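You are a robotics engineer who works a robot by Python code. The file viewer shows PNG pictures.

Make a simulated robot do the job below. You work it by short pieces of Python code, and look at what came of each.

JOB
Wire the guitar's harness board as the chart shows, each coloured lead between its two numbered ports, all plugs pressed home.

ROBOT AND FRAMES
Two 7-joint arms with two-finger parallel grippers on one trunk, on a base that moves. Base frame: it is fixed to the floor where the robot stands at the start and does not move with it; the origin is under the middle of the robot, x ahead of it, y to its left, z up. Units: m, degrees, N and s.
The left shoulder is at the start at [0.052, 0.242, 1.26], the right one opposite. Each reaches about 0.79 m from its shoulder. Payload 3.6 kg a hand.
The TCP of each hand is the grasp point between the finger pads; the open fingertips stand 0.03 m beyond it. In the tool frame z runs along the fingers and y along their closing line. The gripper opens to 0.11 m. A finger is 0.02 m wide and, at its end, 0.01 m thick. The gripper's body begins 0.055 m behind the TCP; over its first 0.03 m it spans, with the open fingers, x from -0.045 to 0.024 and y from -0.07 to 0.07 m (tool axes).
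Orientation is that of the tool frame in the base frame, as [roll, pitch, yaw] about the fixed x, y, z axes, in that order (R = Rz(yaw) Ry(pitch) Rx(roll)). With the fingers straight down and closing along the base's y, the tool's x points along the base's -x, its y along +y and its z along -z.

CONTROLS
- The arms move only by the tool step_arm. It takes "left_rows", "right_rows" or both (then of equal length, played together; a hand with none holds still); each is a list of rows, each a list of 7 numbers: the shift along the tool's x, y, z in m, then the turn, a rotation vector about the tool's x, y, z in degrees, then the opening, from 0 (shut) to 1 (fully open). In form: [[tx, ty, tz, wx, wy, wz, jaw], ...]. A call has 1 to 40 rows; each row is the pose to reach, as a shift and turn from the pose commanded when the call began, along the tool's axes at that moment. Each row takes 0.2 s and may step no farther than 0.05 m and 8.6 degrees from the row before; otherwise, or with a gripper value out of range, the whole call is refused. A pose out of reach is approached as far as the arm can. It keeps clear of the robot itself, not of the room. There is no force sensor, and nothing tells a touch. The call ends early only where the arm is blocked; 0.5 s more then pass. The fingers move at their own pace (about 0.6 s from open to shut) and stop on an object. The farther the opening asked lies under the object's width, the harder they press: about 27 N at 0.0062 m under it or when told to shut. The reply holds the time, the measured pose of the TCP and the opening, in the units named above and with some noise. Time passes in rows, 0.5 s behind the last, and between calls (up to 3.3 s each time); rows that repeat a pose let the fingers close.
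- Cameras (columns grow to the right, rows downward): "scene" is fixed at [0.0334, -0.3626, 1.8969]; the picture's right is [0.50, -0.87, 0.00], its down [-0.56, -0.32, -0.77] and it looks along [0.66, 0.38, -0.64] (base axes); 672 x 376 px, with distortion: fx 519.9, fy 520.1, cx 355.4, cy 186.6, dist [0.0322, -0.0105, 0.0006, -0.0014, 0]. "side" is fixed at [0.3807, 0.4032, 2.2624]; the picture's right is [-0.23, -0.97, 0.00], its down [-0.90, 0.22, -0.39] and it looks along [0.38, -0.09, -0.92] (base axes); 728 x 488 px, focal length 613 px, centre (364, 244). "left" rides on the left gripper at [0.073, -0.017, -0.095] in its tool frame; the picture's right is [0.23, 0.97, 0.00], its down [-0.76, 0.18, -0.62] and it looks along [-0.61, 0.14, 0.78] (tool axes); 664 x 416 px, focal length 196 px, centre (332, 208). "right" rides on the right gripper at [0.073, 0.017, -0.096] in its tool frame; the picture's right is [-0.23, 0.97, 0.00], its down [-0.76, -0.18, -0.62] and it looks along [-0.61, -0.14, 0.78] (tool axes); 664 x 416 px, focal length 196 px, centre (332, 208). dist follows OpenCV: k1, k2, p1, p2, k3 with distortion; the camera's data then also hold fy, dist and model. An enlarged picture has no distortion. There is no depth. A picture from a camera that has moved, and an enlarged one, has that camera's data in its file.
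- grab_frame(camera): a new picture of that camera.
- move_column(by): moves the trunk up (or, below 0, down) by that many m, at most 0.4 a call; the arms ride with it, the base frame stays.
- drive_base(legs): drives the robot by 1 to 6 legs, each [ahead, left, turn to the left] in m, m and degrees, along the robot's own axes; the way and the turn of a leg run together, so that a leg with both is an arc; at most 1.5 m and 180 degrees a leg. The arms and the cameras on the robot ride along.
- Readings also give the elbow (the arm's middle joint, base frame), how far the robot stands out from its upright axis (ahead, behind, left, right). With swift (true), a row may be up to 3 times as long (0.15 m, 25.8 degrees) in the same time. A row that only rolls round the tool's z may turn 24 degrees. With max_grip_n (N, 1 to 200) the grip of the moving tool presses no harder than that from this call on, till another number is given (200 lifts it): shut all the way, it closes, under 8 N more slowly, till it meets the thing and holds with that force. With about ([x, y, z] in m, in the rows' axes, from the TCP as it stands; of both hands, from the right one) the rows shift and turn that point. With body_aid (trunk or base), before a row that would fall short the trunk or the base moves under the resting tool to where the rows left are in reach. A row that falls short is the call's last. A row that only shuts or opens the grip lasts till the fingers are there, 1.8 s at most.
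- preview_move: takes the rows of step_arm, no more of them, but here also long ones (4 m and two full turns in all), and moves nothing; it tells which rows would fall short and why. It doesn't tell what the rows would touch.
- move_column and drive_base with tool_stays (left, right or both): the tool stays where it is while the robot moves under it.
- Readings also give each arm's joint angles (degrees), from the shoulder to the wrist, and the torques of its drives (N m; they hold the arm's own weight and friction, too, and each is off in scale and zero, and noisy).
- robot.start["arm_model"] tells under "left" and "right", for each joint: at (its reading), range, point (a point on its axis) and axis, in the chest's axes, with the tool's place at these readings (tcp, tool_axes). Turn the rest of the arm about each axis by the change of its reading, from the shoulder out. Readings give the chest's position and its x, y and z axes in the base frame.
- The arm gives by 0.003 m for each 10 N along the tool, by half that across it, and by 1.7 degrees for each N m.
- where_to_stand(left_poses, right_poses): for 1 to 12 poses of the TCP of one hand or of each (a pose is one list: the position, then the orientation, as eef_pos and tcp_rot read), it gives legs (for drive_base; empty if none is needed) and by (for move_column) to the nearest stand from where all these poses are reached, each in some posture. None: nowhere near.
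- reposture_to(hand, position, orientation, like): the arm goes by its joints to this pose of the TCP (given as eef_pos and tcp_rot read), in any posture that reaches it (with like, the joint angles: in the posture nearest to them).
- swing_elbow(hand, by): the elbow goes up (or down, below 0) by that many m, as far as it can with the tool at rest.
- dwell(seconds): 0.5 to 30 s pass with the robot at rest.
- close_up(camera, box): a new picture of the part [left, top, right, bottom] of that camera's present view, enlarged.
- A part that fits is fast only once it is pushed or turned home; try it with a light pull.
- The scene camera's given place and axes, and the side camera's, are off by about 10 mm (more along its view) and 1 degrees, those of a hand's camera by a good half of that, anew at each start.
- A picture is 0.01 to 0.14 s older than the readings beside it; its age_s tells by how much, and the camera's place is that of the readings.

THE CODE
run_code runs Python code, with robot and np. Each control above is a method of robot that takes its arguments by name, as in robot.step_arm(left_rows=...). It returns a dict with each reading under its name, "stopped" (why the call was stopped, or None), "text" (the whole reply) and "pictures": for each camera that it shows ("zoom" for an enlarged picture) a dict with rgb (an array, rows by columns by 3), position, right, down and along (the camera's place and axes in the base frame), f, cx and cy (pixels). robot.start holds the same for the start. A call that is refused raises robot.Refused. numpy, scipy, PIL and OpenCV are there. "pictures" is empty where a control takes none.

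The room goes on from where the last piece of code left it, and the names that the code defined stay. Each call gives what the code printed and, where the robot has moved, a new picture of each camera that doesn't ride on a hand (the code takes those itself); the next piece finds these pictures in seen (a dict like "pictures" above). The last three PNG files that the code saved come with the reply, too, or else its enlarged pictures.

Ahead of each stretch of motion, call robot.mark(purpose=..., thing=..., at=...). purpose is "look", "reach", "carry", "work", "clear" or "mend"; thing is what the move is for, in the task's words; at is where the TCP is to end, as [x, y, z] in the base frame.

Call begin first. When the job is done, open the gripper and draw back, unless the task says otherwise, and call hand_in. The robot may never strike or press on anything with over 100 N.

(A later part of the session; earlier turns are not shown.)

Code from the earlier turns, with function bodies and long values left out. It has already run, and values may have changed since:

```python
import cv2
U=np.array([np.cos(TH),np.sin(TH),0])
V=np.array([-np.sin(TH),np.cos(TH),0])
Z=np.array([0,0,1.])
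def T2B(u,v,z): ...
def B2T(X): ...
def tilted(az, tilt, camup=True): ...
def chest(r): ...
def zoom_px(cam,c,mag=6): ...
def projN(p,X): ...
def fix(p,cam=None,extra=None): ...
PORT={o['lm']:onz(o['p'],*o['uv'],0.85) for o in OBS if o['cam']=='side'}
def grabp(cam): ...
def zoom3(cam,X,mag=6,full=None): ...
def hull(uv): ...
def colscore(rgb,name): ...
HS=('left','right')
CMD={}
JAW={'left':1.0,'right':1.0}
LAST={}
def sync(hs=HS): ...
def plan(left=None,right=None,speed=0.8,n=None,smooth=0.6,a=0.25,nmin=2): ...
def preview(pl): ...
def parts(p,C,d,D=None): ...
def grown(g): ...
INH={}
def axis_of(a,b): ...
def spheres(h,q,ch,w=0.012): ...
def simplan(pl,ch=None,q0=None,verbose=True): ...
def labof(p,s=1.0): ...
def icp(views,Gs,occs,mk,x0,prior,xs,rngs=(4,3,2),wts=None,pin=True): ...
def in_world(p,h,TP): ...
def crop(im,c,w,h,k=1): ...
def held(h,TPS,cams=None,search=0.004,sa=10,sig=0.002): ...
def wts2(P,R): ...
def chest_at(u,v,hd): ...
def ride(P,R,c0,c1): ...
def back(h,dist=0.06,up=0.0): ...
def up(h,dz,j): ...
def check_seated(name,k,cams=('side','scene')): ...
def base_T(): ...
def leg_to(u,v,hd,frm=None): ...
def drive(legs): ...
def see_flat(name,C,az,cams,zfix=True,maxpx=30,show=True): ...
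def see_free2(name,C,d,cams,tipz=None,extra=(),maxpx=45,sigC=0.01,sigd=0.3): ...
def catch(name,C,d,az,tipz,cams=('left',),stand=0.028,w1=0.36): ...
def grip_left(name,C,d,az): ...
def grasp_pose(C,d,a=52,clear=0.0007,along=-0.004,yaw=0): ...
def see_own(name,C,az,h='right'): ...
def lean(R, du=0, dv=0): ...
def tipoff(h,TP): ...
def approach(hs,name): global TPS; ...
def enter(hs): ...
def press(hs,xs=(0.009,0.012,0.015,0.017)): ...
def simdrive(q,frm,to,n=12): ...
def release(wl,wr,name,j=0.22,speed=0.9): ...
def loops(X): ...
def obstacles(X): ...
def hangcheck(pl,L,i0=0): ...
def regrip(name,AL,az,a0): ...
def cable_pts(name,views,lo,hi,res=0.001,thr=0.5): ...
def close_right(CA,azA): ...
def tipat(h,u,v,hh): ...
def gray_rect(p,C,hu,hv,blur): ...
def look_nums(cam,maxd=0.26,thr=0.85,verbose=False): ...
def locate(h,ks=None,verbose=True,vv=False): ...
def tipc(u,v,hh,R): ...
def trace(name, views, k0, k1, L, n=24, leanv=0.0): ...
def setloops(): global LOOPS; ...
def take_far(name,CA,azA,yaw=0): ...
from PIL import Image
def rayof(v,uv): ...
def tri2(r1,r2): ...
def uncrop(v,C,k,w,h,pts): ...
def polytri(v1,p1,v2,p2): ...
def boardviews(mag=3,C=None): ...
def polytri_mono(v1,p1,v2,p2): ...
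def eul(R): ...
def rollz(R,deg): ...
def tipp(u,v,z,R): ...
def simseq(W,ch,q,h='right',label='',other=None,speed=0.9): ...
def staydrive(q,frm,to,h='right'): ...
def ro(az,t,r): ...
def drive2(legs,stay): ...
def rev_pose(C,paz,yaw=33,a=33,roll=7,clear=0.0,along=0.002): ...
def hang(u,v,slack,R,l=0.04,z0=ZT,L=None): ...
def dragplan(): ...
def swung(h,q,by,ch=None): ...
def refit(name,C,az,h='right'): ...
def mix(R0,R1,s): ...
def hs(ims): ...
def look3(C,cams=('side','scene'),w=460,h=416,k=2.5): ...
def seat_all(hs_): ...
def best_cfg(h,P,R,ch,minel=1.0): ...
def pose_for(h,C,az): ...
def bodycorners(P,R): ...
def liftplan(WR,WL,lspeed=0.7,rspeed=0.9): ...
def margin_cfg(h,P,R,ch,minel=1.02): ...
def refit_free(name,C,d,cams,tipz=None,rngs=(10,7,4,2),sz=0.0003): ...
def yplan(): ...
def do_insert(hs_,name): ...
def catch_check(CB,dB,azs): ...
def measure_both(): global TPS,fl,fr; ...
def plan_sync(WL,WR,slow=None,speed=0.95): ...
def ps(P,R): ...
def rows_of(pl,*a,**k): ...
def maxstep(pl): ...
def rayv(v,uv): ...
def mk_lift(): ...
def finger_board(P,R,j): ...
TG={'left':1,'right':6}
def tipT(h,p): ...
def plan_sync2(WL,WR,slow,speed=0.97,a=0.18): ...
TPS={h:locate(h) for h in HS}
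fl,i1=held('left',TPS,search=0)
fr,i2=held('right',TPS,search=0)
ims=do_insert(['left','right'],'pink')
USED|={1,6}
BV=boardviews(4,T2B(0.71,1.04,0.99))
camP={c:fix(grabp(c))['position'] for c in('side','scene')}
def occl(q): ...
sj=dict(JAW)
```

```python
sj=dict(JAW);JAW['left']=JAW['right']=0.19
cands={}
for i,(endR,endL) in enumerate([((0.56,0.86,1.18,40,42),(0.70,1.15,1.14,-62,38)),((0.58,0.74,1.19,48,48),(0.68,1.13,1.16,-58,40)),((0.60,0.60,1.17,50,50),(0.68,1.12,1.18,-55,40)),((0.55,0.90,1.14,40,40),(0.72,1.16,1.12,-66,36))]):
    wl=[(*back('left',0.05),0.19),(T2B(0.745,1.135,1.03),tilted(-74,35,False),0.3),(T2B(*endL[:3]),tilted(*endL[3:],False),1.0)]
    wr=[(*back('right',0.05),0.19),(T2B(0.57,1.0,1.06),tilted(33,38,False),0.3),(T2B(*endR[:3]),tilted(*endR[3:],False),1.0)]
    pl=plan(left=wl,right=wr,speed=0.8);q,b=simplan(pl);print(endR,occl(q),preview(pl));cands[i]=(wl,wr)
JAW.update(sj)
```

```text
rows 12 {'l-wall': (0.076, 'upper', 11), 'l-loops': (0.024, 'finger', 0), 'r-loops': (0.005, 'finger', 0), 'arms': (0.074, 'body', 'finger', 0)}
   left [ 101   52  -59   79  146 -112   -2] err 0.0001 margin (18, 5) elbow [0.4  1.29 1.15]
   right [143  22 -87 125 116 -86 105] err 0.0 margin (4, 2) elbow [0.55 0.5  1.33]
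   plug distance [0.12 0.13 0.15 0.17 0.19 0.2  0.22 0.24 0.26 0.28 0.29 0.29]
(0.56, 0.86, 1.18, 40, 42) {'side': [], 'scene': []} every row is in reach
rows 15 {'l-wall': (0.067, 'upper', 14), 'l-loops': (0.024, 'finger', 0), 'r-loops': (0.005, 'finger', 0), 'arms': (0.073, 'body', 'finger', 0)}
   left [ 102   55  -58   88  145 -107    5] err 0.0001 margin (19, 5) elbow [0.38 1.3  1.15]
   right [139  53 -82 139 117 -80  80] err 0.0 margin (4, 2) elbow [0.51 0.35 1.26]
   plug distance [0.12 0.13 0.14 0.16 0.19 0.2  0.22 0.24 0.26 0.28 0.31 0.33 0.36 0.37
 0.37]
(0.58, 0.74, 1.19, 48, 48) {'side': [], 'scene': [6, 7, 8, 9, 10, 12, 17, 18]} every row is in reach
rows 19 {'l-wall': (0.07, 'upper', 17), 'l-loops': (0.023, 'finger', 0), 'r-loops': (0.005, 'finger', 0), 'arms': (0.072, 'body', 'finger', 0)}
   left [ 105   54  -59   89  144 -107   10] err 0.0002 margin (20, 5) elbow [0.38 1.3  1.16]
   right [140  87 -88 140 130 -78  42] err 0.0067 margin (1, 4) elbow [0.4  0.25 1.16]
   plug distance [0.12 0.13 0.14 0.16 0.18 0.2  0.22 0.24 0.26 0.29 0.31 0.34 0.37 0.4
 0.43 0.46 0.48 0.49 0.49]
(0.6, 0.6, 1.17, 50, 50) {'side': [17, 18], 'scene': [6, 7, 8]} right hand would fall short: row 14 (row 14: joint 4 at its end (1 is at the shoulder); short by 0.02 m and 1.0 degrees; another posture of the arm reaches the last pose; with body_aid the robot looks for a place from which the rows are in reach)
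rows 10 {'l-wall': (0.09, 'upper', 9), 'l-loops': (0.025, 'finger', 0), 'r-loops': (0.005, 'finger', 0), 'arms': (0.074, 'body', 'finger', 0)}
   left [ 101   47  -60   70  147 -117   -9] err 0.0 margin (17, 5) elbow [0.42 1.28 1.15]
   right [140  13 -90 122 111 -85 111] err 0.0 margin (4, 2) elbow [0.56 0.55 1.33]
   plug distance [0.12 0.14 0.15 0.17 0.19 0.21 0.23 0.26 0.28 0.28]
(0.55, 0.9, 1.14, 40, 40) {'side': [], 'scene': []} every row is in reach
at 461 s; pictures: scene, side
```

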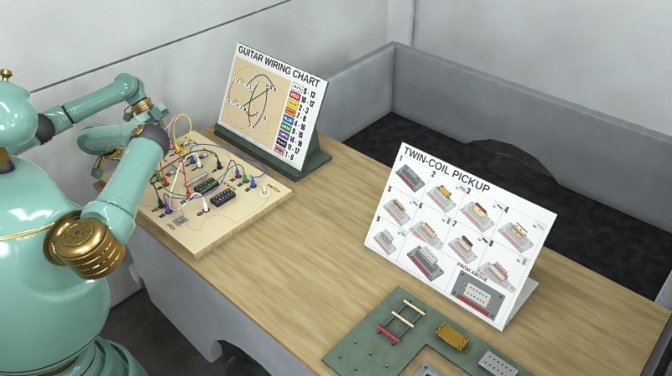

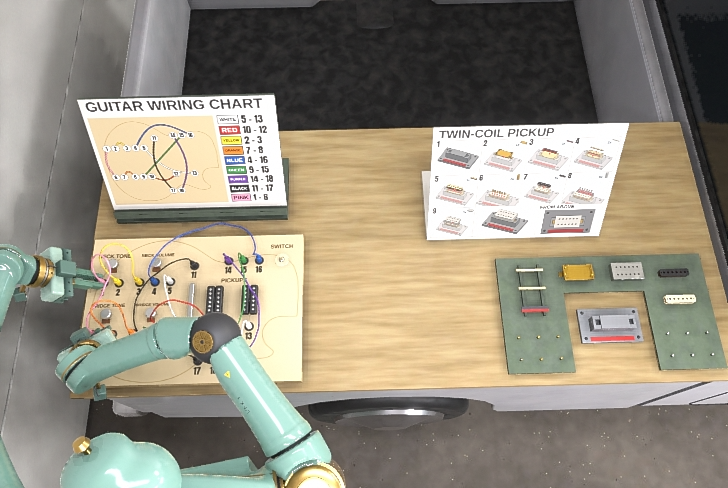

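```python
wl,wr=cands[0]
r=release(wl,wr,'pink',j=0.19,speed=0.75)
CH={'white':(5,13),'red':(10,12),'yellow':(2,3),'orange':(7,8),'blue':(4,16),'green':(9,15),'purple':(14,18),'black':(11,17),'pink':(1,6)}
rows=[]
for nme,ks in CH.items():
    rows.append(np.hstack([im for k in ks for im in check_seated(nme,k)]))
rows.append(np.zeros_like(rows[0]))
Image.fromarray(np.vstack([np.hstack(rows[i:i+2]) for i in range(0,10,2)])).save('a.png')
BV=boardviews(3.0,T2B(0.71,0.87,0.95));Image.fromarray(np.vstack([cv2.resize(b['rgb'],None,fx=1400/b['rgb'].shape[1],fy=1400/b['rgb'].shape[1],interpolation=cv2.INTER_CUBIC) for b in BV])).save('b.png')
```

```text
left [0.6968 1.15   1.1402] (np.float64(-62.1), np.float64(38.4)) w 0.1083 dev [-3.2 -0.   0.2] mm 0.43 deg q [ 100   52  -58   79  146 -112   -3] el [0.39 1.29 1.15]
right [0.558  0.8611 1.1794] (np.float64(40.5), np.float64(42.3)) w 0.1082 dev [-2.   1.1 -0.6] mm 0.46 deg q [141  22 -86 125 115 -87 105] el [0.54 0.5  1.33]
white 5 proud mm 0.29 lean [-0.7 -0.4] [68, 75] 0.16
white 13 proud mm 0.05 lean [-0.9 -0. ] [4, 74] 0.19
red 10 proud mm 0.0 lean [0. 0.] [0, 0] 99
red 12 proud mm -0.06 lean [ 0.3 -0. ] [74, 45] 0.18
yellow 2 proud mm 0.44 lean [-0.8 -0.7] [66, 0] 0.13
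yellow 3 proud mm 0.47 lean [-1.5 -0.4] [66, 0] 0.19
orange 7 proud mm -0.9 lean [-0.3  2.7] [69, 0] 0.22
orange 8 proud mm -0.21 lean [-2.1 -0.5] [39, 0] 0.19
blue 4 proud mm -0.14 lean [1.  0.8] [66, 64] 0.33
blue 16 proud mm 0.72 lean [-1.2  3. ] [69, 73] 0.3
green 9 proud mm 0.14 lean [0.6 3.8] [51, 0] 0.3
green 15 proud mm 0.07 lean [ 0.  -0.7] [69, 74] 0.24
purple 14 proud mm 0.12 lean [ 0.4 -0.5] [63, 75] 0.29
purple 18 proud mm 0.16 lean [0.6 0.4] [0, 73] 0.23
black 11 proud mm 0.13 lean [-0.1 -0.8] [67, 75] 0.28
black 17 proud mm -0.06 lean [ 0.7 -0.6] [0, 73] 0.41
pink 1 proud mm -0.09 lean [-0.8  2.1] [62, 0] 0.19
pink 6 proud mm 0.72 lean [-1.3 -0.4] [66, 0] 0.18
at 464 s; pictures: scene, side, a.png, b.png
```

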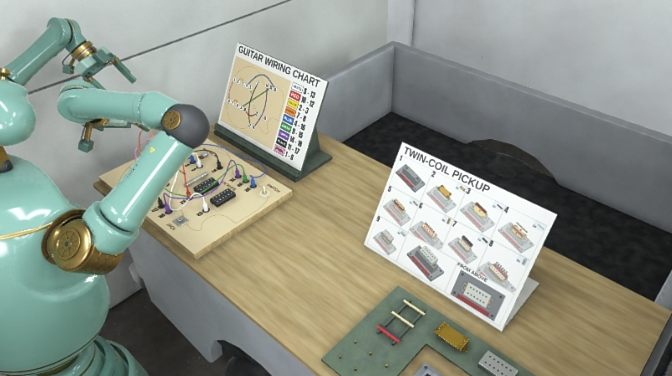

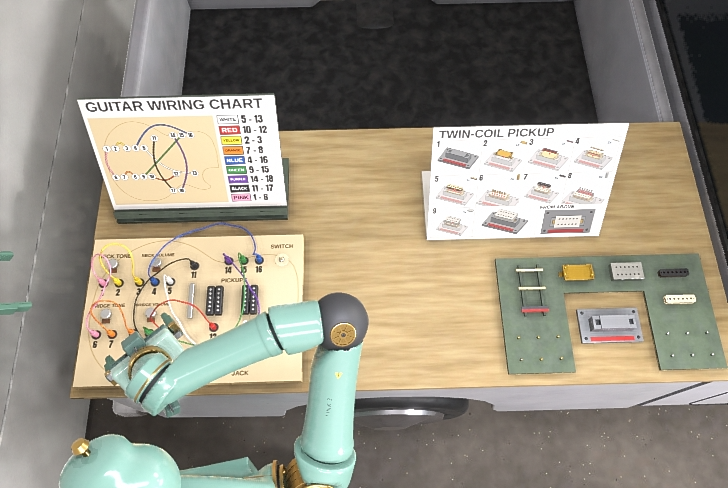

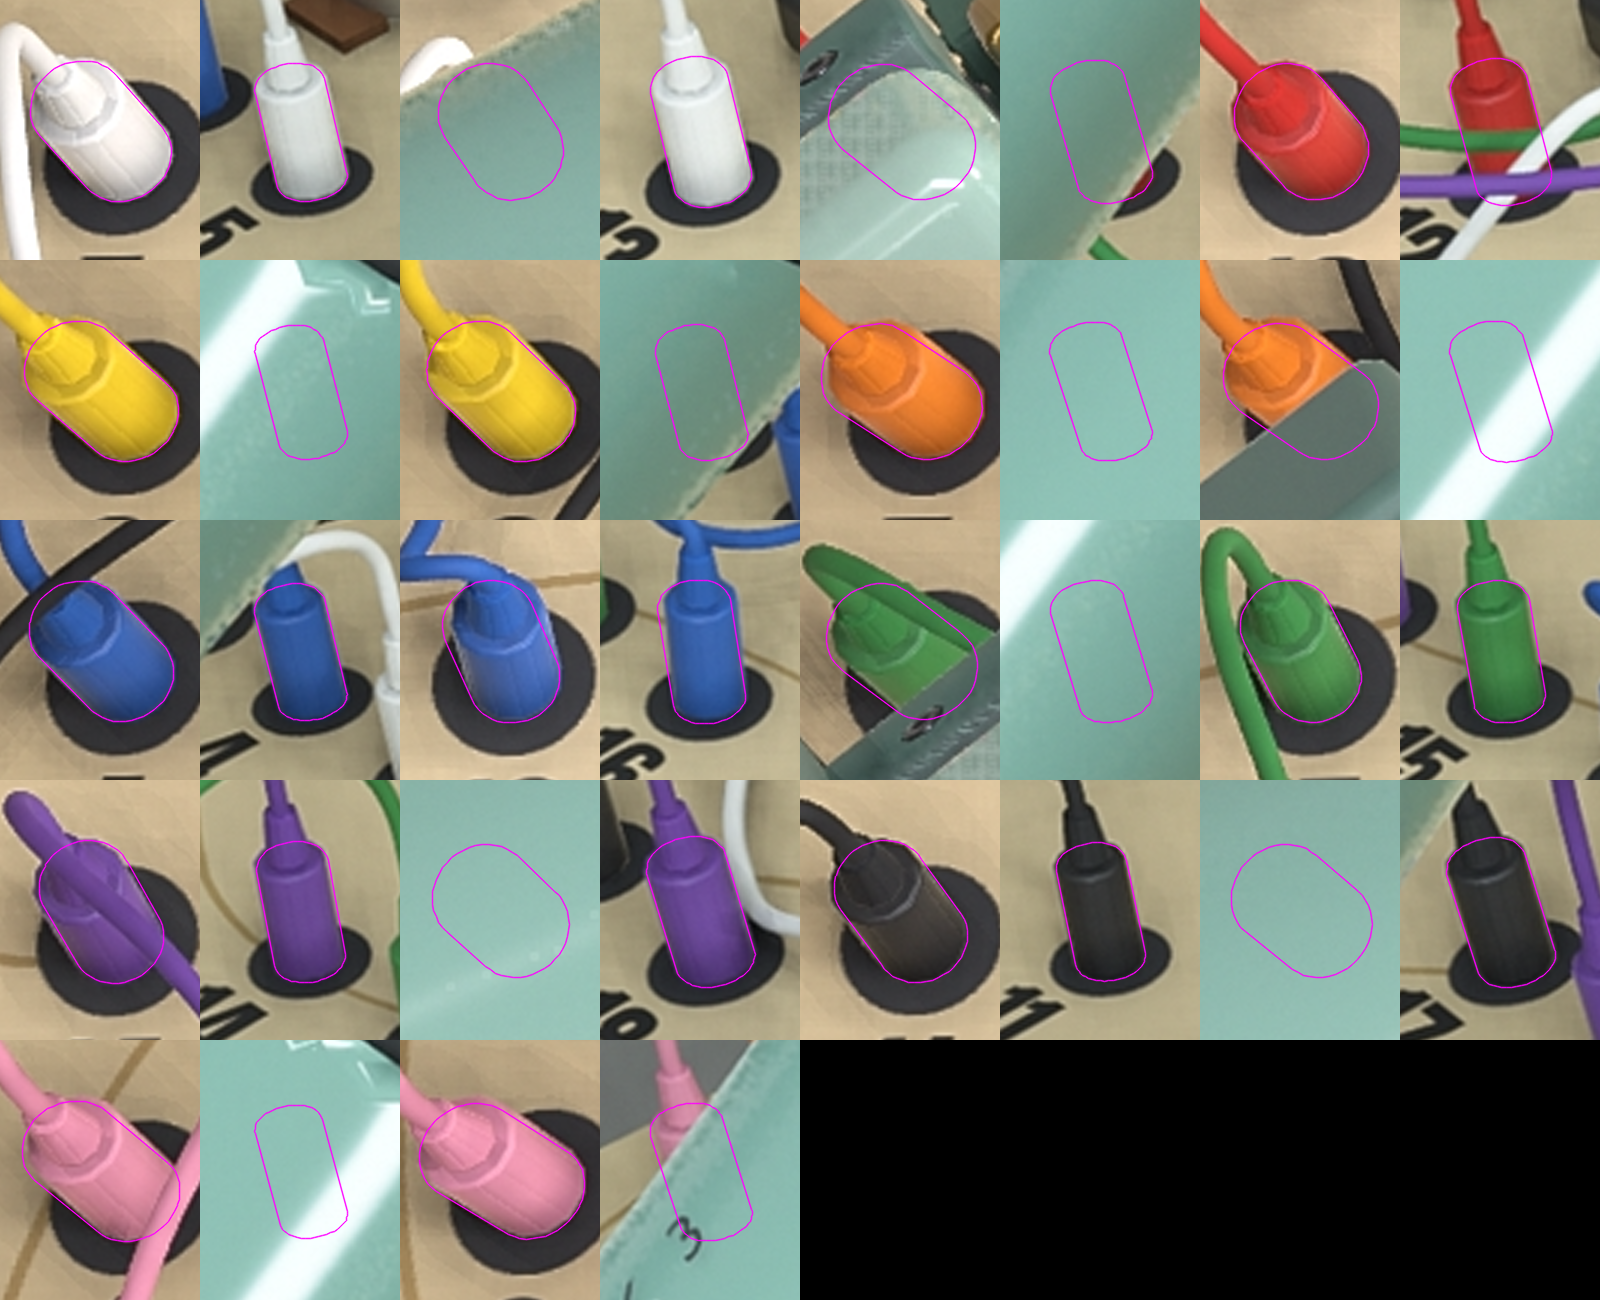

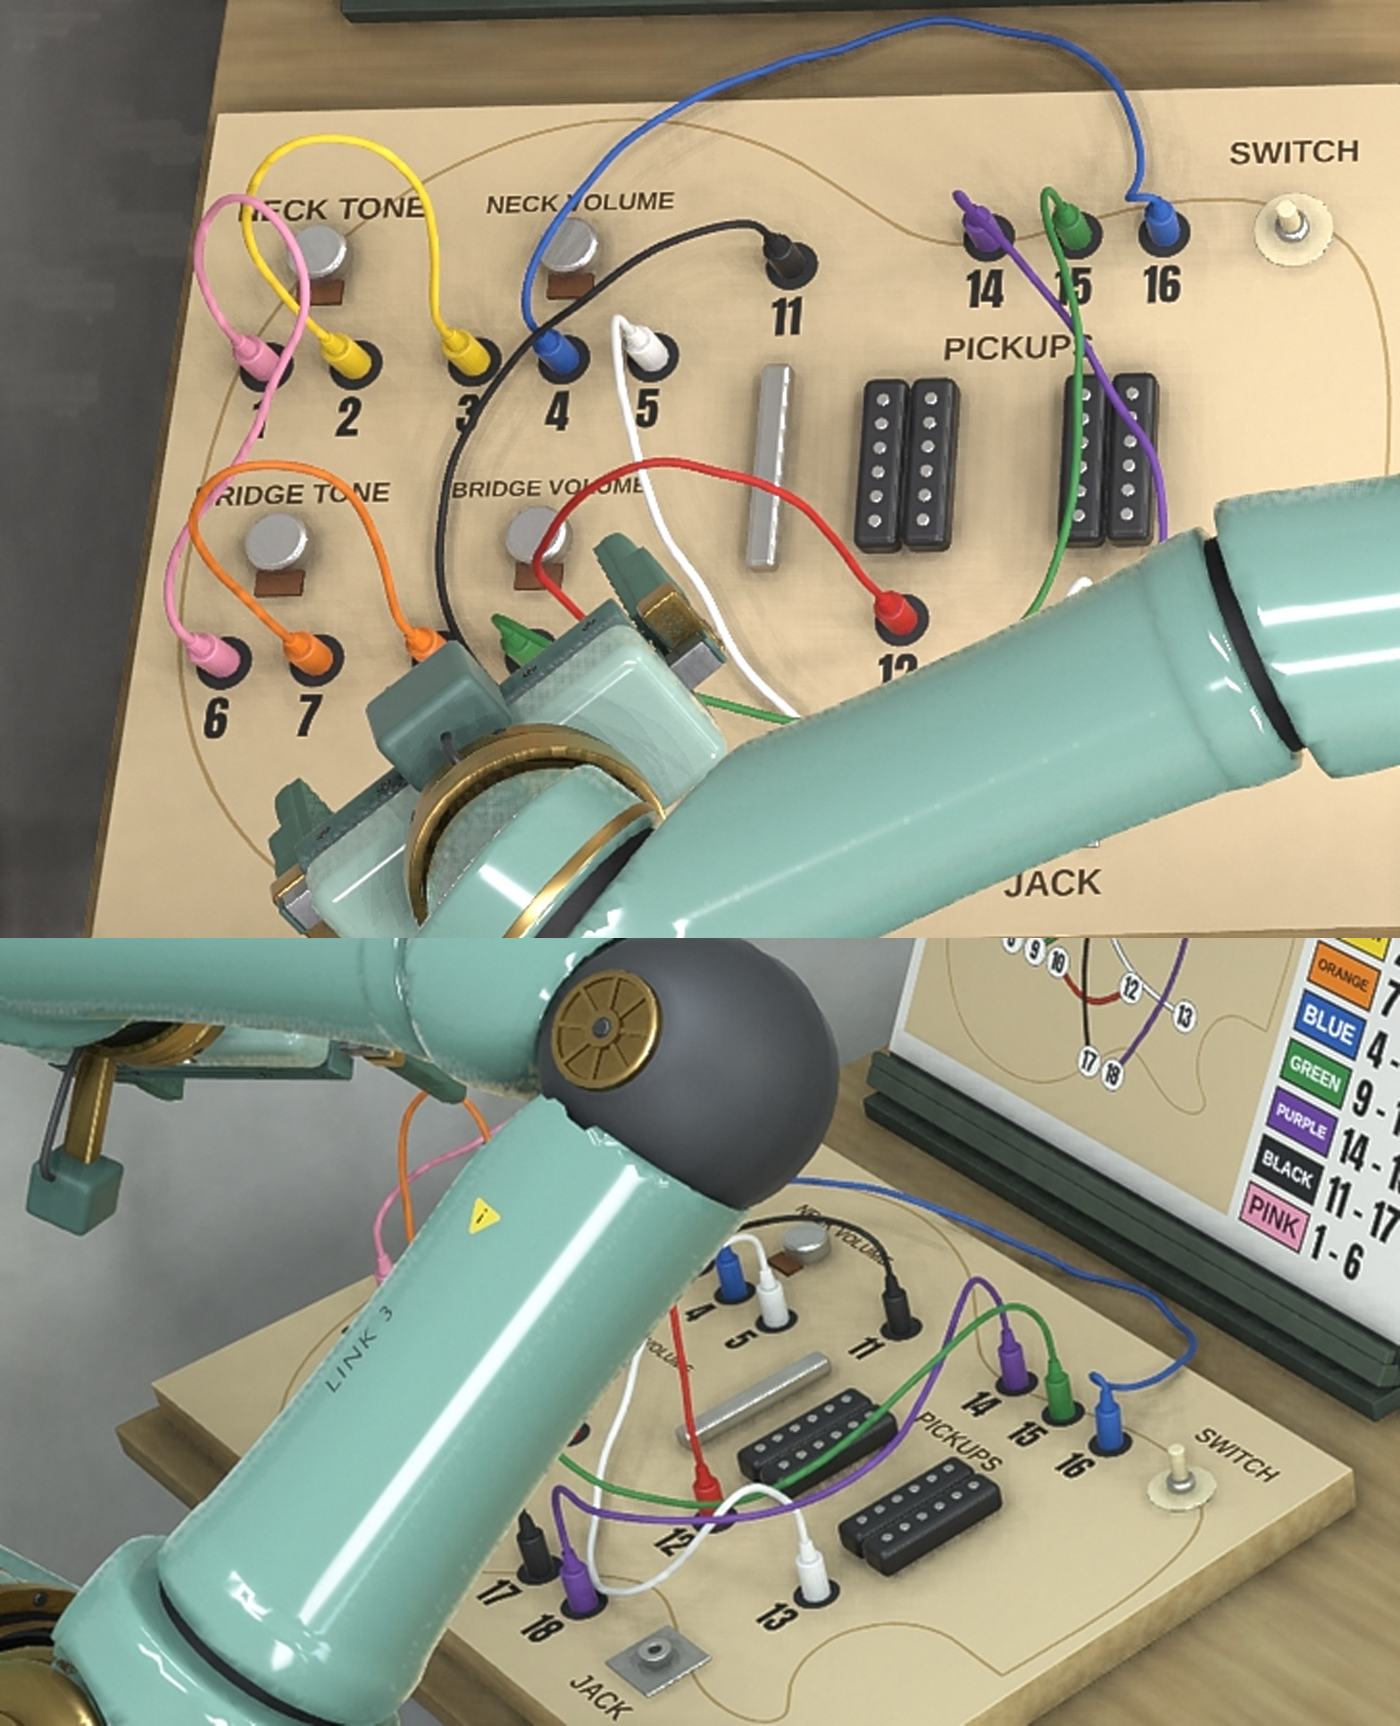

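```python
sync();TPS={h:locate(h,ks=[]) if False else locate(h) for h in HS}
Image.fromarray(np.hstack([grabp('left')['rgb'],grabp('right')['rgb']])).save('c.png')
NAME={k:n for n,ks in CH.items() for k in ks}
def view_of(c,C):
    if c in HS:
        full=in_world(grabp(c),c,TPS[c]);uv=projN(full,C)
        if (C-full['position'])@full['along']<0.04 or not(10<uv[0]<654 and 10<uv[1]<406):return None
        return in_world(zoom_px(c,uv),c,TPS[c])
    return fix(zoom3(c,C))
rows=[]
for k in(16,6,1,10,9,8,7):
    C=PORT[k]+Z*0.011;ims=[]
    for c in('left','right','side','scene'):
        v=view_of(c,C)
        if v is None:ims.append(np.zeros((260,200,3),np.uint8));continue
        k_=3 if c not in HS else 2;v2=dict(v,rgb=cv2.resize(v['rgb'],None,fx=k_,fy=k_,interpolation=cv2.INTER_CUBIC),f=v['f']*k_,cx=v['cx']*k_,cy=v['cy']*k_);im=v2['rgb'].copy()
        cv2.polylines(im,[np.round(hull(parts(v2,C,-Z)[0])).astype(np.int32)],True,(255,0,255),1,cv2.LINE_AA);ims.append(crop(im,projN(v2,C),200,260))
    rows.append(np.hstack(ims))
rows.append(np.zeros_like(rows[0]))
Image.fromarray(np.vstack([np.hstack(rows[i:i+2]) for i in range(0,8,2)])).save('a.png')
```

```text
left marks  | maxres None vs cmd [0. 0. 0.]
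right marks  | maxres None vs cmd [0. 0. 0.]
at 464 s; pictures: c.png, a.png
```

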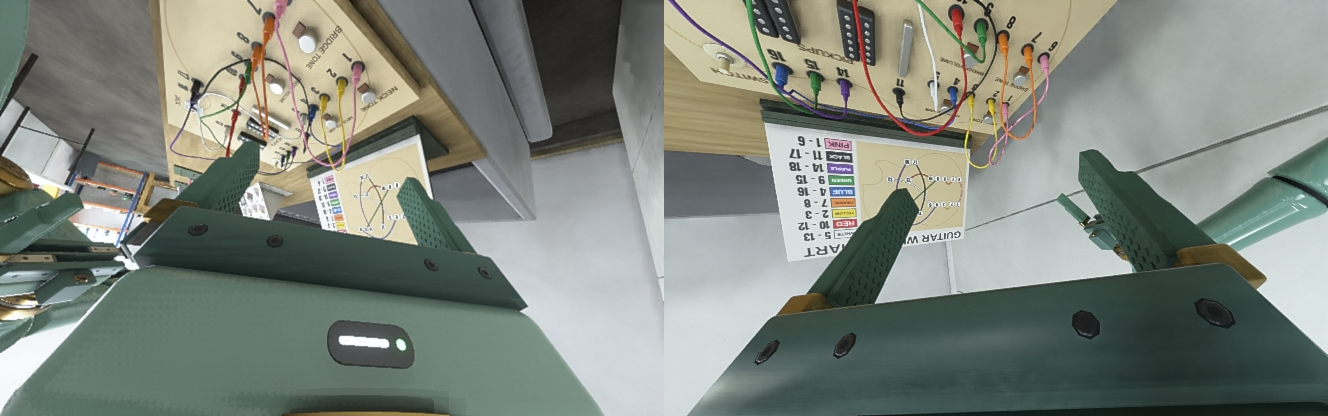

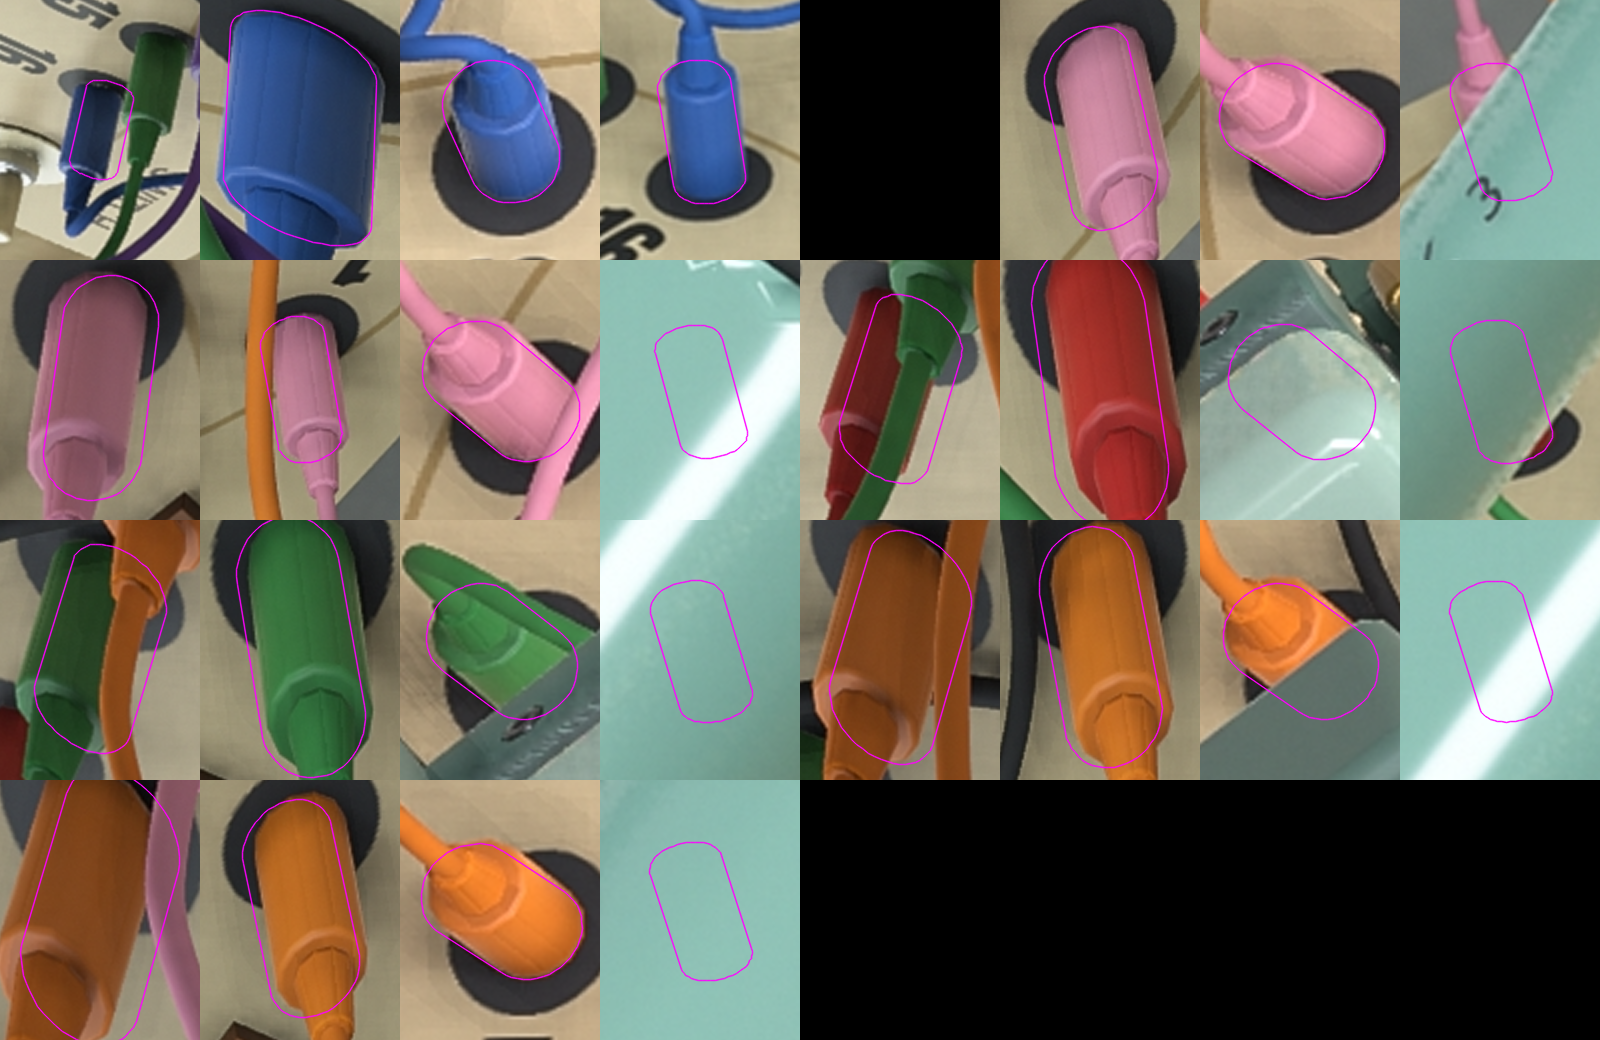

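```python
ims=[]
for c,C in(('right',PORT[15]+Z*0.011),('right',PORT[16]+Z*0.011),('right',(PORT[6]+PORT[7])/2+Z*0.011),('left',(PORT[1]+PORT[2])/2+Z*0.011)):
    ims.append(view_of(c,C)['rgb'])
Image.fromarray(np.vstack([np.hstack(ims[:2]),np.hstack(ims[2:])])).save('a.png')
v=fix(zoom3('scene',PORT[15]+Z*0.011));im=v['rgb'][90:290,200:480]
v2=fix(zoom3('side',PORT[15]+Z*0.011));im2=v2['rgb'][150:350,224:504]
Image.fromarray(cv2.resize(np.hstack([im,im2]),None,fx=3,fy=3,interpolation=cv2.INTER_CUBIC)).save('b.png')
z=robot.close_up(camera='side',box=[70,85,300,225])['pictures']['zoom']['rgb'];Image.fromarray(z).resize((z.shape[1]*3//2,z.shape[0]*3//2)).save('c.png')
# joint fit of hand camera pose and each plug's height/lean, with the fixed cameras where they see it
def multi(ks,hands):
    out={}
    for k in ks:
        C=PORT[k]+Z*0.011;V_=[(c,view_of(c,C)) for c in hands];out[k]=[(c,v) for c,v in V_ if v is not None]
    return out
for i in range(3):check_seated('blue',16,cams=('scene',));check_seated('pink',6,cams=('side',))
```

```text
blue 16 proud mm 0.49 lean [-1.3  2.7] [73] 0.3
pink 6 proud mm 0.72 lean [-1.3 -0.4] [66] 0.19
blue 16 proud mm 0.49 lean [-1.1  2.8] [73] 0.3
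pink 6 proud mm 0.71 lean [-1.3 -0.3] [66] 0.19
blue 16 proud mm 0.47 lean [-1.2  2.7] [73] 0.29
pink 6 proud mm 0.72 lean [-1.3 -0.4] [66] 0.19
at 464 s; pictures: a.png, b.png, c.png
```

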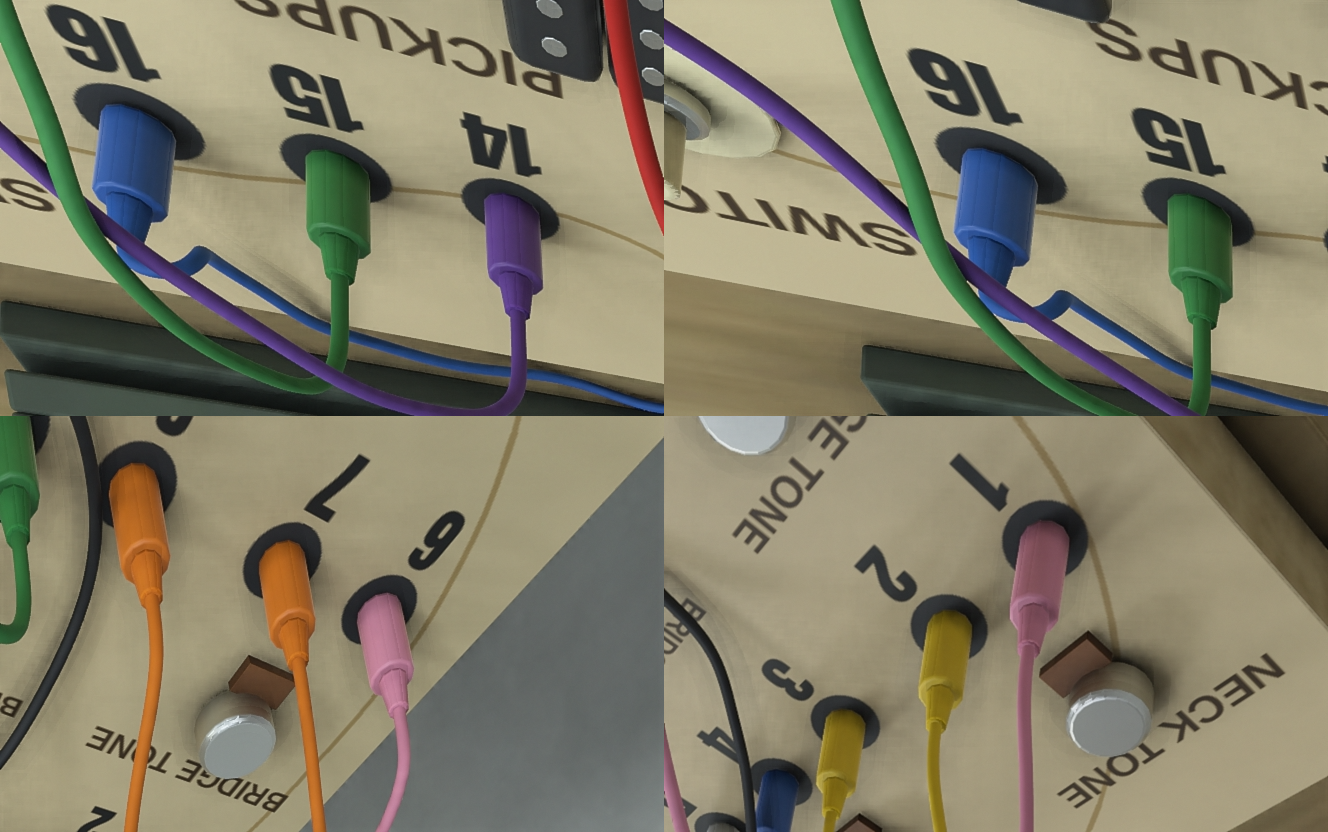

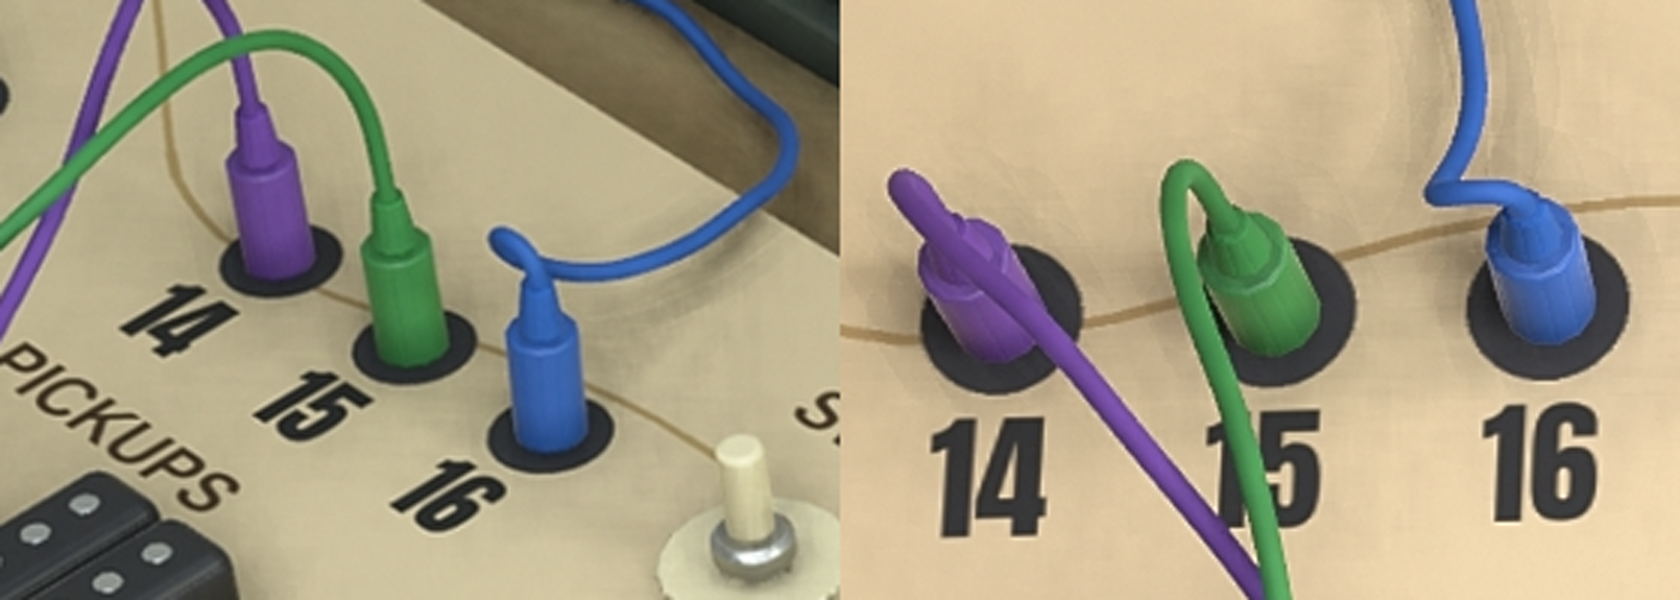

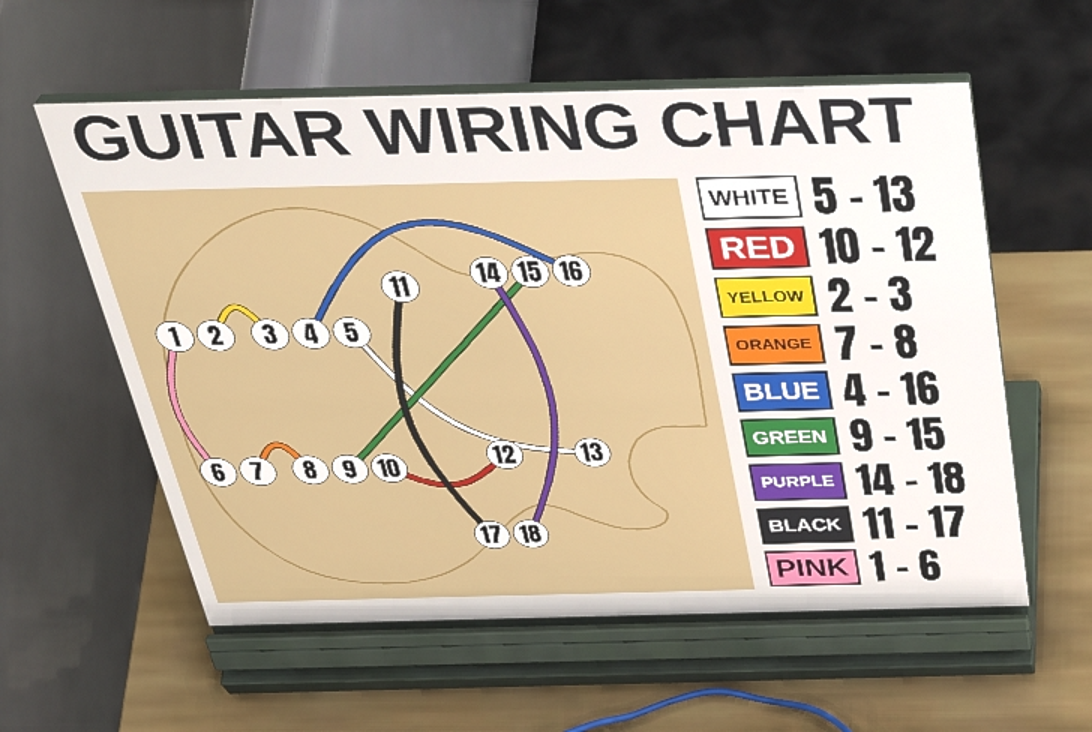

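```python
import os,glob,json
fs=sorted(os.listdir('pics'));print(len(fs),fs[:5],fs[-5:])
im=Image.open('pics/'+fs[-1]);print(im.info)
sc=[f for f in fs if 'scene' in f];print(len(sc),sc[-10:])
```

```text
6850 ['000_left.json', '000_left.png', '000_right.json', '000_right.png', '000_scene.json'] ['996_scene.png', '996_side.json', '996_side.png', '999_right.json', '999_right.png']
{}
712 ['973_scene.json', '973_scene.png', '977_scene.json', '977_scene.png', '979_scene.json', '979_scene.png', '986_scene.json', '986_scene.png', '996_scene.json', '996_scene.png']
at 464 s; pictures: none, as the robot has not moved
```

```python
Ps=grabp('scene')['position']
zs=sorted([f for f in fs if f.endswith('zoom.json')],key=lambda f:int(f.split('_')[0]))
C=PORT[16]+Z*0.011;cands=[]
for f in zs:
    j=json.load(open('pics/'+f))
    if np.linalg.norm(np.array(j['position'])-Ps)>0.002:continue
    p={k:(np.array(v) if isinstance(v,list) else v) for k,v in j.items()};p['cam']='scene';v=fix(p);uv=projN(v,C)
    if 30<uv[0]<640 and 40<uv[1]<340:
        rgb=np.array(Image.open('pics/'+f[:-4]+'png').convert('RGB'));v['rgb']=rgb;px=rgb[int(uv[1]),int(uv[0])].astype(int)
        if px[2]>px[0]+50 and px[2]>px[1]+20:cands.append((f,v))
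print(len(cands));ims=[]
for f,v in cands:
    mk=lambda x:(C+Z*x[0]+U*x[3]+V*x[4],axis_of(x[1],x[2]),grown(0.00005))
    x,info=icp([v],[labof(v,0.8)],[np.zeros(v['rgb'].shape[:2],bool)],mk,np.zeros(5),lambda x:[x[0]/0.005,x[1]/0.05,x[2]/0.05,x[3]/0.0002,x[4]/0.0002],[1e-3,.05,.05,1e-3,1e-3],rngs=(4,3,2),pin=False)
    print(f,round(v['f']),round(x[0]*1000,2),np.round(np.degrees(x[1:3]),1),info['n'],round(info['rms'],2))
    k=9000/v['f'];v2=dict(v,rgb=cv2.resize(v['rgb'],None,fx=k,fy=k,interpolation=cv2.INTER_CUBIC),f=v['f']*k,cx=v['cx']*k,cy=v['cy']*k);ims.append(crop(v2['rgb'],projN(v2,C),200,300))
sel=[ims[i] for i in np.unique(np.linspace(0,len(ims)-1,8).astype(int))]
Image.fromarray(np.hstack(sel)).save('a.png')
```

```text
22
2093_zoom.json 3138 0.23 [0.9 0. ] [74] 0.34
2098_zoom.json 1673 -0.27 [1.  0.3] [65] 0.34
2443_zoom.json 1674 -0.34 [0.6 0.3] [65] 0.36
2721_zoom.json 3135 0.6 [-0.6  2.5] [72] 0.29
2726_zoom.json 1673 0.39 [-0.6  0.9] [64] 0.25
2731_zoom.json 1568 0.34 [-0.4  0.8] [63] 0.36
2880_zoom.json 1673 0.2 [-1.2  1.8] [63] 0.36
3142_zoom.json 1673 0.17 [-1.2  1.7] [63] 0.32
3150_zoom.json 1674 0.41 [-1.3  1.8] [63] 0.35
3167_zoom.json 1673 0.63 [-1.3  1.8] [63] 0.38
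3270_zoom.json 1673 0.16 [-1.1  1.8] [63] 0.33
3469_zoom.json 3143 0.58 [-1.  3.] [73] 0.34
3501_zoom.json 3138 0.48 [-1.3  2.7] [73] 0.29
3509_zoom.json 3135 0.62 [-1.1  3.1] [73] 0.27
3513_zoom.json 3139 0.47 [-1.3  3. ] [73] 0.31
3521_zoom.json 3139 0.45 [-1.1  2.9] [73] 0.31
3537_zoom.json 1567 -0.03 [-1.1  1.5] [62] 0.36
3556_zoom.json 3138 0.47 [-1.3  2.7] [73] 0.27
3613_zoom.json 3135 0.63 [-1.1  3.1] [73] 0.29
3618_zoom.json 3138 0.49 [-1.3  2.7] [73] 0.3
3622_zoom.json 3138 0.49 [-1.1  2.8] [73] 0.3
3626_zoom.json 3138 0.47 [-1.2  2.7] [73] 0.29
at 464 s; pictures: a.png
```

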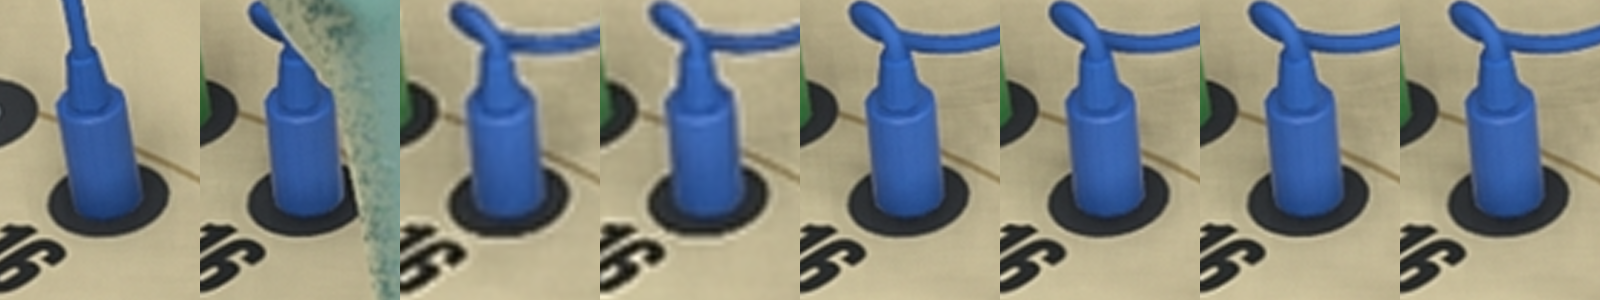

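```python
Pside=grabp('side')['position']
from collections import defaultdict
HIST=defaultdict(list)
import time;t0=time.time()
for f in zs:
    j=json.load(open('pics/'+f))
    cam='scene' if np.linalg.norm(np.array(j['position'])-Ps)<0.002 else 'side' if np.linalg.norm(np.array(j['position'])-Pside)<0.002 else None
    if cam is None or j['f']<2800:continue
    p={k:(np.array(v) if isinstance(v,list) else v) for k,v in j.items()};p['cam']=cam;v=fix(p);G=None
    for k in PORT:
        C=PORT[k]+Z*0.011;uv=projN(v,C)
        if not(40<uv[0]<630 and 50<uv[1]<330):continue
        if G is None:v['rgb']=np.array(Image.open('pics/'+f[:-4]+'png').convert('RGB'));G=labof(v,0.8)
        if int(f.split('_')[0])>3470 and len(HIST[k,cam]) and HIST[k,cam][-1][0]>3400:continue
        mk=lambda x:(C+Z*x[0]+U*x[3]+V*x[4],axis_of(x[1],x[2]),grown(0.00005))
        if colscore(v['rgb'][int(uv[1])-4:int(uv[1])+5,int(uv[0])-4:int(uv[0])+5],NAME[k]).mean()<0.3:continue
        x,info=icp([v],[G],[np.zeros(v['rgb'].shape[:2],bool)],mk,np.zeros(5),lambda x:[x[0]/0.005,x[1]/0.05,x[2]/0.05,x[3]/0.0002,x[4]/0.0002],[1e-3,.05,.05,1e-3,1e-3],rngs=(4,3,2),pin=False)
        if info['n'][0]>=62 and info['rms']<0.4:HIST[k,cam].append((int(f.split('_')[0]),round(x[0]*1000,1),*np.round(np.degrees(x[1:3]),1)))
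    if time.time()-t0>100:print('cut at',f);break
for key in sorted(HIST):
    H=HIST[key]
    if not H:continue
    sel=[H[i] for i in np.unique(np.linspace(0,len(H)-1,7).astype(int))]
    print(key,NAME[key[0]],' | '.join('%d: %.1f (%.1f,%.1f)'%s for s in sel))
```

```text
(1, 'side') pink 3483: -0.1 (-0.8,2.0)
(2, 'scene') yellow 2434: 0.1 (-0.4,-0.3) | 2438: 0.1 (-0.3,-0.1) | 2547: 0.2 (-0.3,-0.3) | 3138: 0.3 (-0.2,-0.1) | 3258: 0.0 (-0.2,0.1) | 3266: 0.3 (-0.2,0.0) | 3316: 0.3 (-0.4,-0.2)
(2, 'side') yellow 2432: 0.5 (-0.8,-0.7) | 2436: 0.4 (-0.8,-0.5) | 3256: 0.4 (-0.9,-0.6) | 3304: 0.5 (-1.0,-0.8) | 3463: 0.4 (-1.0,-0.9)
(3, 'side') yellow 2432: 0.4 (-1.2,-0.1) | 2436: 0.5 (-1.5,-0.4) | 3256: 0.5 (-1.6,-0.6) | 3304: 0.5 (-1.5,-0.3) | 3463: 0.5 (-1.3,-0.4)
(4, 'scene') blue 2547: -0.1 (0.7,1.4)
(4, 'side') blue 2087: -0.2 (0.7,0.1) | 2212: -0.2 (0.6,0.2) | 2349: -0.2 (0.6,0.2) | 2432: -0.5 (1.5,1.2) | 2436: -0.6 (1.4,1.3) | 3463: -0.4 (1.3,1.0)
(5, 'scene') white 596: 0.3 (-0.6,-0.3) | 1371: 0.3 (-0.5,-0.3) | 1933: 0.3 (-0.4,-0.4) | 2089: 0.1 (-0.5,-0.5) | 2416: 0.0 (-0.5,-0.2) | 2555: 0.3 (-0.3,-0.1) | 3465: 0.3 (-0.6,-0.4)
(5, 'side') white 594: 0.1 (-0.6,0.2) | 1914: 0.0 (-0.3,0.4) | 1967: 0.1 (-0.5,0.3) | 2068: 0.1 (-0.3,0.3) | 2087: 0.1 (-0.6,0.1) | 2349: 0.2 (-0.6,-0.0) | 3463: 0.3 (-0.9,-0.5)
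(6, 'side') pink 3487: 0.7 (-1.4,-0.4)
(7, 'scene') orange 3134: -0.2 (-0.2,2.0) | 3138: -0.0 (-0.1,2.3)
(7, 'side') orange 3132: -0.9 (-0.2,2.8) | 3136: -1.0 (-0.2,2.8) | 3471: -1.0 (-0.4,2.6)
(8, 'scene') orange 3134: -0.2 (-1.1,0.9) | 3138: -0.0 (-0.7,1.3) | 3266: 0.0 (-1.0,1.3) | 3316: -0.1 (-0.9,1.3)
(8, 'side') orange 3132: 0.3 (-1.4,0.4) | 3136: 0.2 (-1.2,0.4)
(9, 'scene') green 2717: -0.2 (-0.5,1.6) | 3134: -0.3 (-0.6,1.6) | 3138: -0.1 (-0.5,1.1) | 3266: -0.1 (-0.6,1.4) | 3316: -0.1 (-0.6,1.2)
(9, 'side') green 3136: -0.5 (-0.6,2.1)
(10, 'scene') red 961: 0.2 (0.7,0.4) | 965: 0.2 (0.8,0.5) | 1455: 0.3 (0.7,0.3) | 2070: 0.3 (0.9,0.8) | 2547: 0.1 (0.9,0.7) | 3020: 0.0 (0.3,-0.1) | 3138: 0.1 (0.5,0.2)
(10, 'side') red 959: 0.1 (0.8,-0.0) | 963: 0.1 (0.8,0.1) | 1373: 0.1 (0.8,0.0) | 1728: 0.2 (0.9,0.0) | 1732: 0.2 (0.8,0.0) | 2545: 0.1 (0.9,0.0) | 3136: -0.0 (0.5,-0.2)
(11, 'scene') black 1295: 0.2 (0.4,0.7) | 1726: 0.2 (0.5,0.6) | 1933: 0.1 (1.0,-0.3) | 2070: 0.3 (0.1,0.4) | 2214: -0.0 (0.6,0.4) | 2434: -0.0 (0.2,0.3) | 3465: 0.1 (1.3,-0.8)
(11, 'side') black 1293: 0.3 (0.1,-0.9) | 1369: 0.4 (0.1,-0.7) | 1724: 0.4 (0.2,-0.7) | 1967: 0.4 (0.3,-0.7) | 2068: 0.3 (0.1,-0.8) | 2553: 0.2 (-0.2,-1.2) | 3463: 0.3 (0.4,-0.7)
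(12, 'scene') red 1726: 0.1 (0.9,1.0) | 1730: 0.2 (0.7,0.7) | 1734: 0.3 (1.0,1.0)
(12, 'side') red 963: 0.5 (0.4,-0.0) | 972: 0.5 (0.3,-0.1) | 1134: 0.6 (0.4,0.0) | 1465: 0.6 (0.4,0.1) | 1624: 0.5 (0.3,-0.0) | 1652: 0.6 (0.3,0.0) | 3467: 0.5 (0.3,-0.0)
(13, 'scene') white 600: -0.0 (-0.8,0.3) | 974: -0.0 (-0.7,0.3) | 1221: 0.1 (-0.8,0.0) | 1455: 0.2 (-0.7,-0.1) | 1578: 0.2 (-0.8,-0.3) | 1650: 0.4 (-1.0,0.1) | 3469: 0.0 (-0.7,0.3)
(13, 'side') white 598: -0.1 (-0.4,1.1) | 963: -0.0 (-0.4,1.1) | 972: -0.0 (-0.4,1.0) | 1129: -0.2 (-0.0,1.3) | 1615: -0.1 (-0.3,1.0)
(14, 'scene') purple 1916: 0.2 (1.1,0.3) | 1969: 0.3 (0.8,0.6) | 2034: 0.3 (1.2,-0.3) | 2070: 0.3 (1.3,-0.0) | 3477: 0.4 (1.3,0.7)
(14, 'side') purple 1724: 0.4 (0.0,-1.0) | 1922: 0.3 (0.1,-1.0) | 2091: 0.4 (0.4,-0.9) | 2719: 0.3 (0.4,-0.7) | 3211: 0.2 (0.3,-0.7) | 3499: 0.2 (0.3,-0.8)
(15, 'scene') green 2721: 0.3 (0.6,0.6) | 3465: 0.1 (0.4,0.4)
(15, 'side') green 2719: -0.0 (-0.0,-0.5) | 3211: -0.0 (-0.2,-0.9) | 3499: -0.1 (0.2,-0.7)
(16, 'scene') blue 2093: 0.2 (0.9,0.0) | 2721: 0.6 (-0.6,2.5) | 3501: 0.5 (-1.3,2.7)
(16, 'side') blue 2091: 0.1 (0.2,-1.1) | 2719: 0.5 (-0.9,3.1) | 3211: 0.5 (-1.1,3.0) | 3499: 0.5 (-1.2,3.0)
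(17, 'scene') black 1375: 0.0 (0.6,1.0) | 1734: 0.0 (0.7,-0.3) | 3469: -0.2 (0.4,-0.9)
(17, 'side') black 1129: 4.5 (0.1,0.2) | 1134: 5.1 (-0.0,0.0) | 1205: 3.1 (1.4,1.7) | 1219: 2.3 (2.1,3.1) | 1358: 0.5 (1.4,1.1) | 1373: 0.2 (0.6,0.6) | 1732: 0.7 (0.0,0.1)
(18, 'scene') purple 1578: 0.5 (0.1,-0.2) | 1612: 1.5 (-0.1,0.9) | 1617: 1.6 (-0.1,0.6) | 1626: 2.1 (-0.3,-0.4) | 1730: 0.3 (0.6,0.2) | 1734: 0.3 (0.5,0.1) | 3469: 0.2 (0.5,0.0)
(18, 'side') purple 1624: 2.3 (-0.1,-0.0) | 1693: 0.5 (0.8,0.5) | 1728: 0.3 (0.8,0.1) | 1732: 0.5 (0.7,-0.1)
at 464 s; pictures: none, as the robot has not moved
```

```python
def sheet(k,lo,hi,maxn=24):
    out=[];C=PORT[k]+Z*0.022
    js=sorted([f for f in fs if f.endswith('.json') and lo<=int(f.split('_')[0])<=hi],key=lambda f:int(f.split('_')[0]))
    for f in js:
        j=json.load(open('pics/'+f))
        if 'position' not in j:continue
        p={a:(np.array(b) if isinstance(b,list) else b) for a,b in j.items()}
        cam='scene' if np.linalg.norm(p['position']-Ps)<0.002 else 'side' if np.linalg.norm(p['position']-Pside)<0.002 else None
        v=fix(dict(p,cam=cam)) if cam else p
        dep=(C-v['position'])@v['along']
        if dep<0.03:continue
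        sc=v['f']/dep
        if sc<1100:continue
        uv=projN(v,C)
        if not(15<uv[0]<650 and 15<uv[1]<370):continue
        rgb=np.array(Image.open('pics/'+f[:-4]+'png').convert('RGB'));kk=3000/sc
        im=crop(cv2.resize(rgb,None,fx=kk,fy=kk,interpolation=cv2.INTER_CUBIC),uv*kk,260,260).copy()
        cv2.putText(im,f.split('_')[0]+(cam or 'h'),(4,18),0,0.6,(255,0,255),2);out.append(im)
    print(len(out));out=[out[i] for i in np.unique(np.linspace(0,len(out)-1,maxn).astype(int))]
    while len(out)%6:out.append(np.zeros((260,260,3),np.uint8))
    return np.vstack([np.hstack(out[i:i+6]) for i in range(0,len(out),6)])
Image.fromarray(sheet(16,2440,2735)).save('a.png');Image.fromarray(sheet(4,2330,2440)).save('b.png')
```

```text
52
32
at 464 s; pictures: a.png, b.png
```

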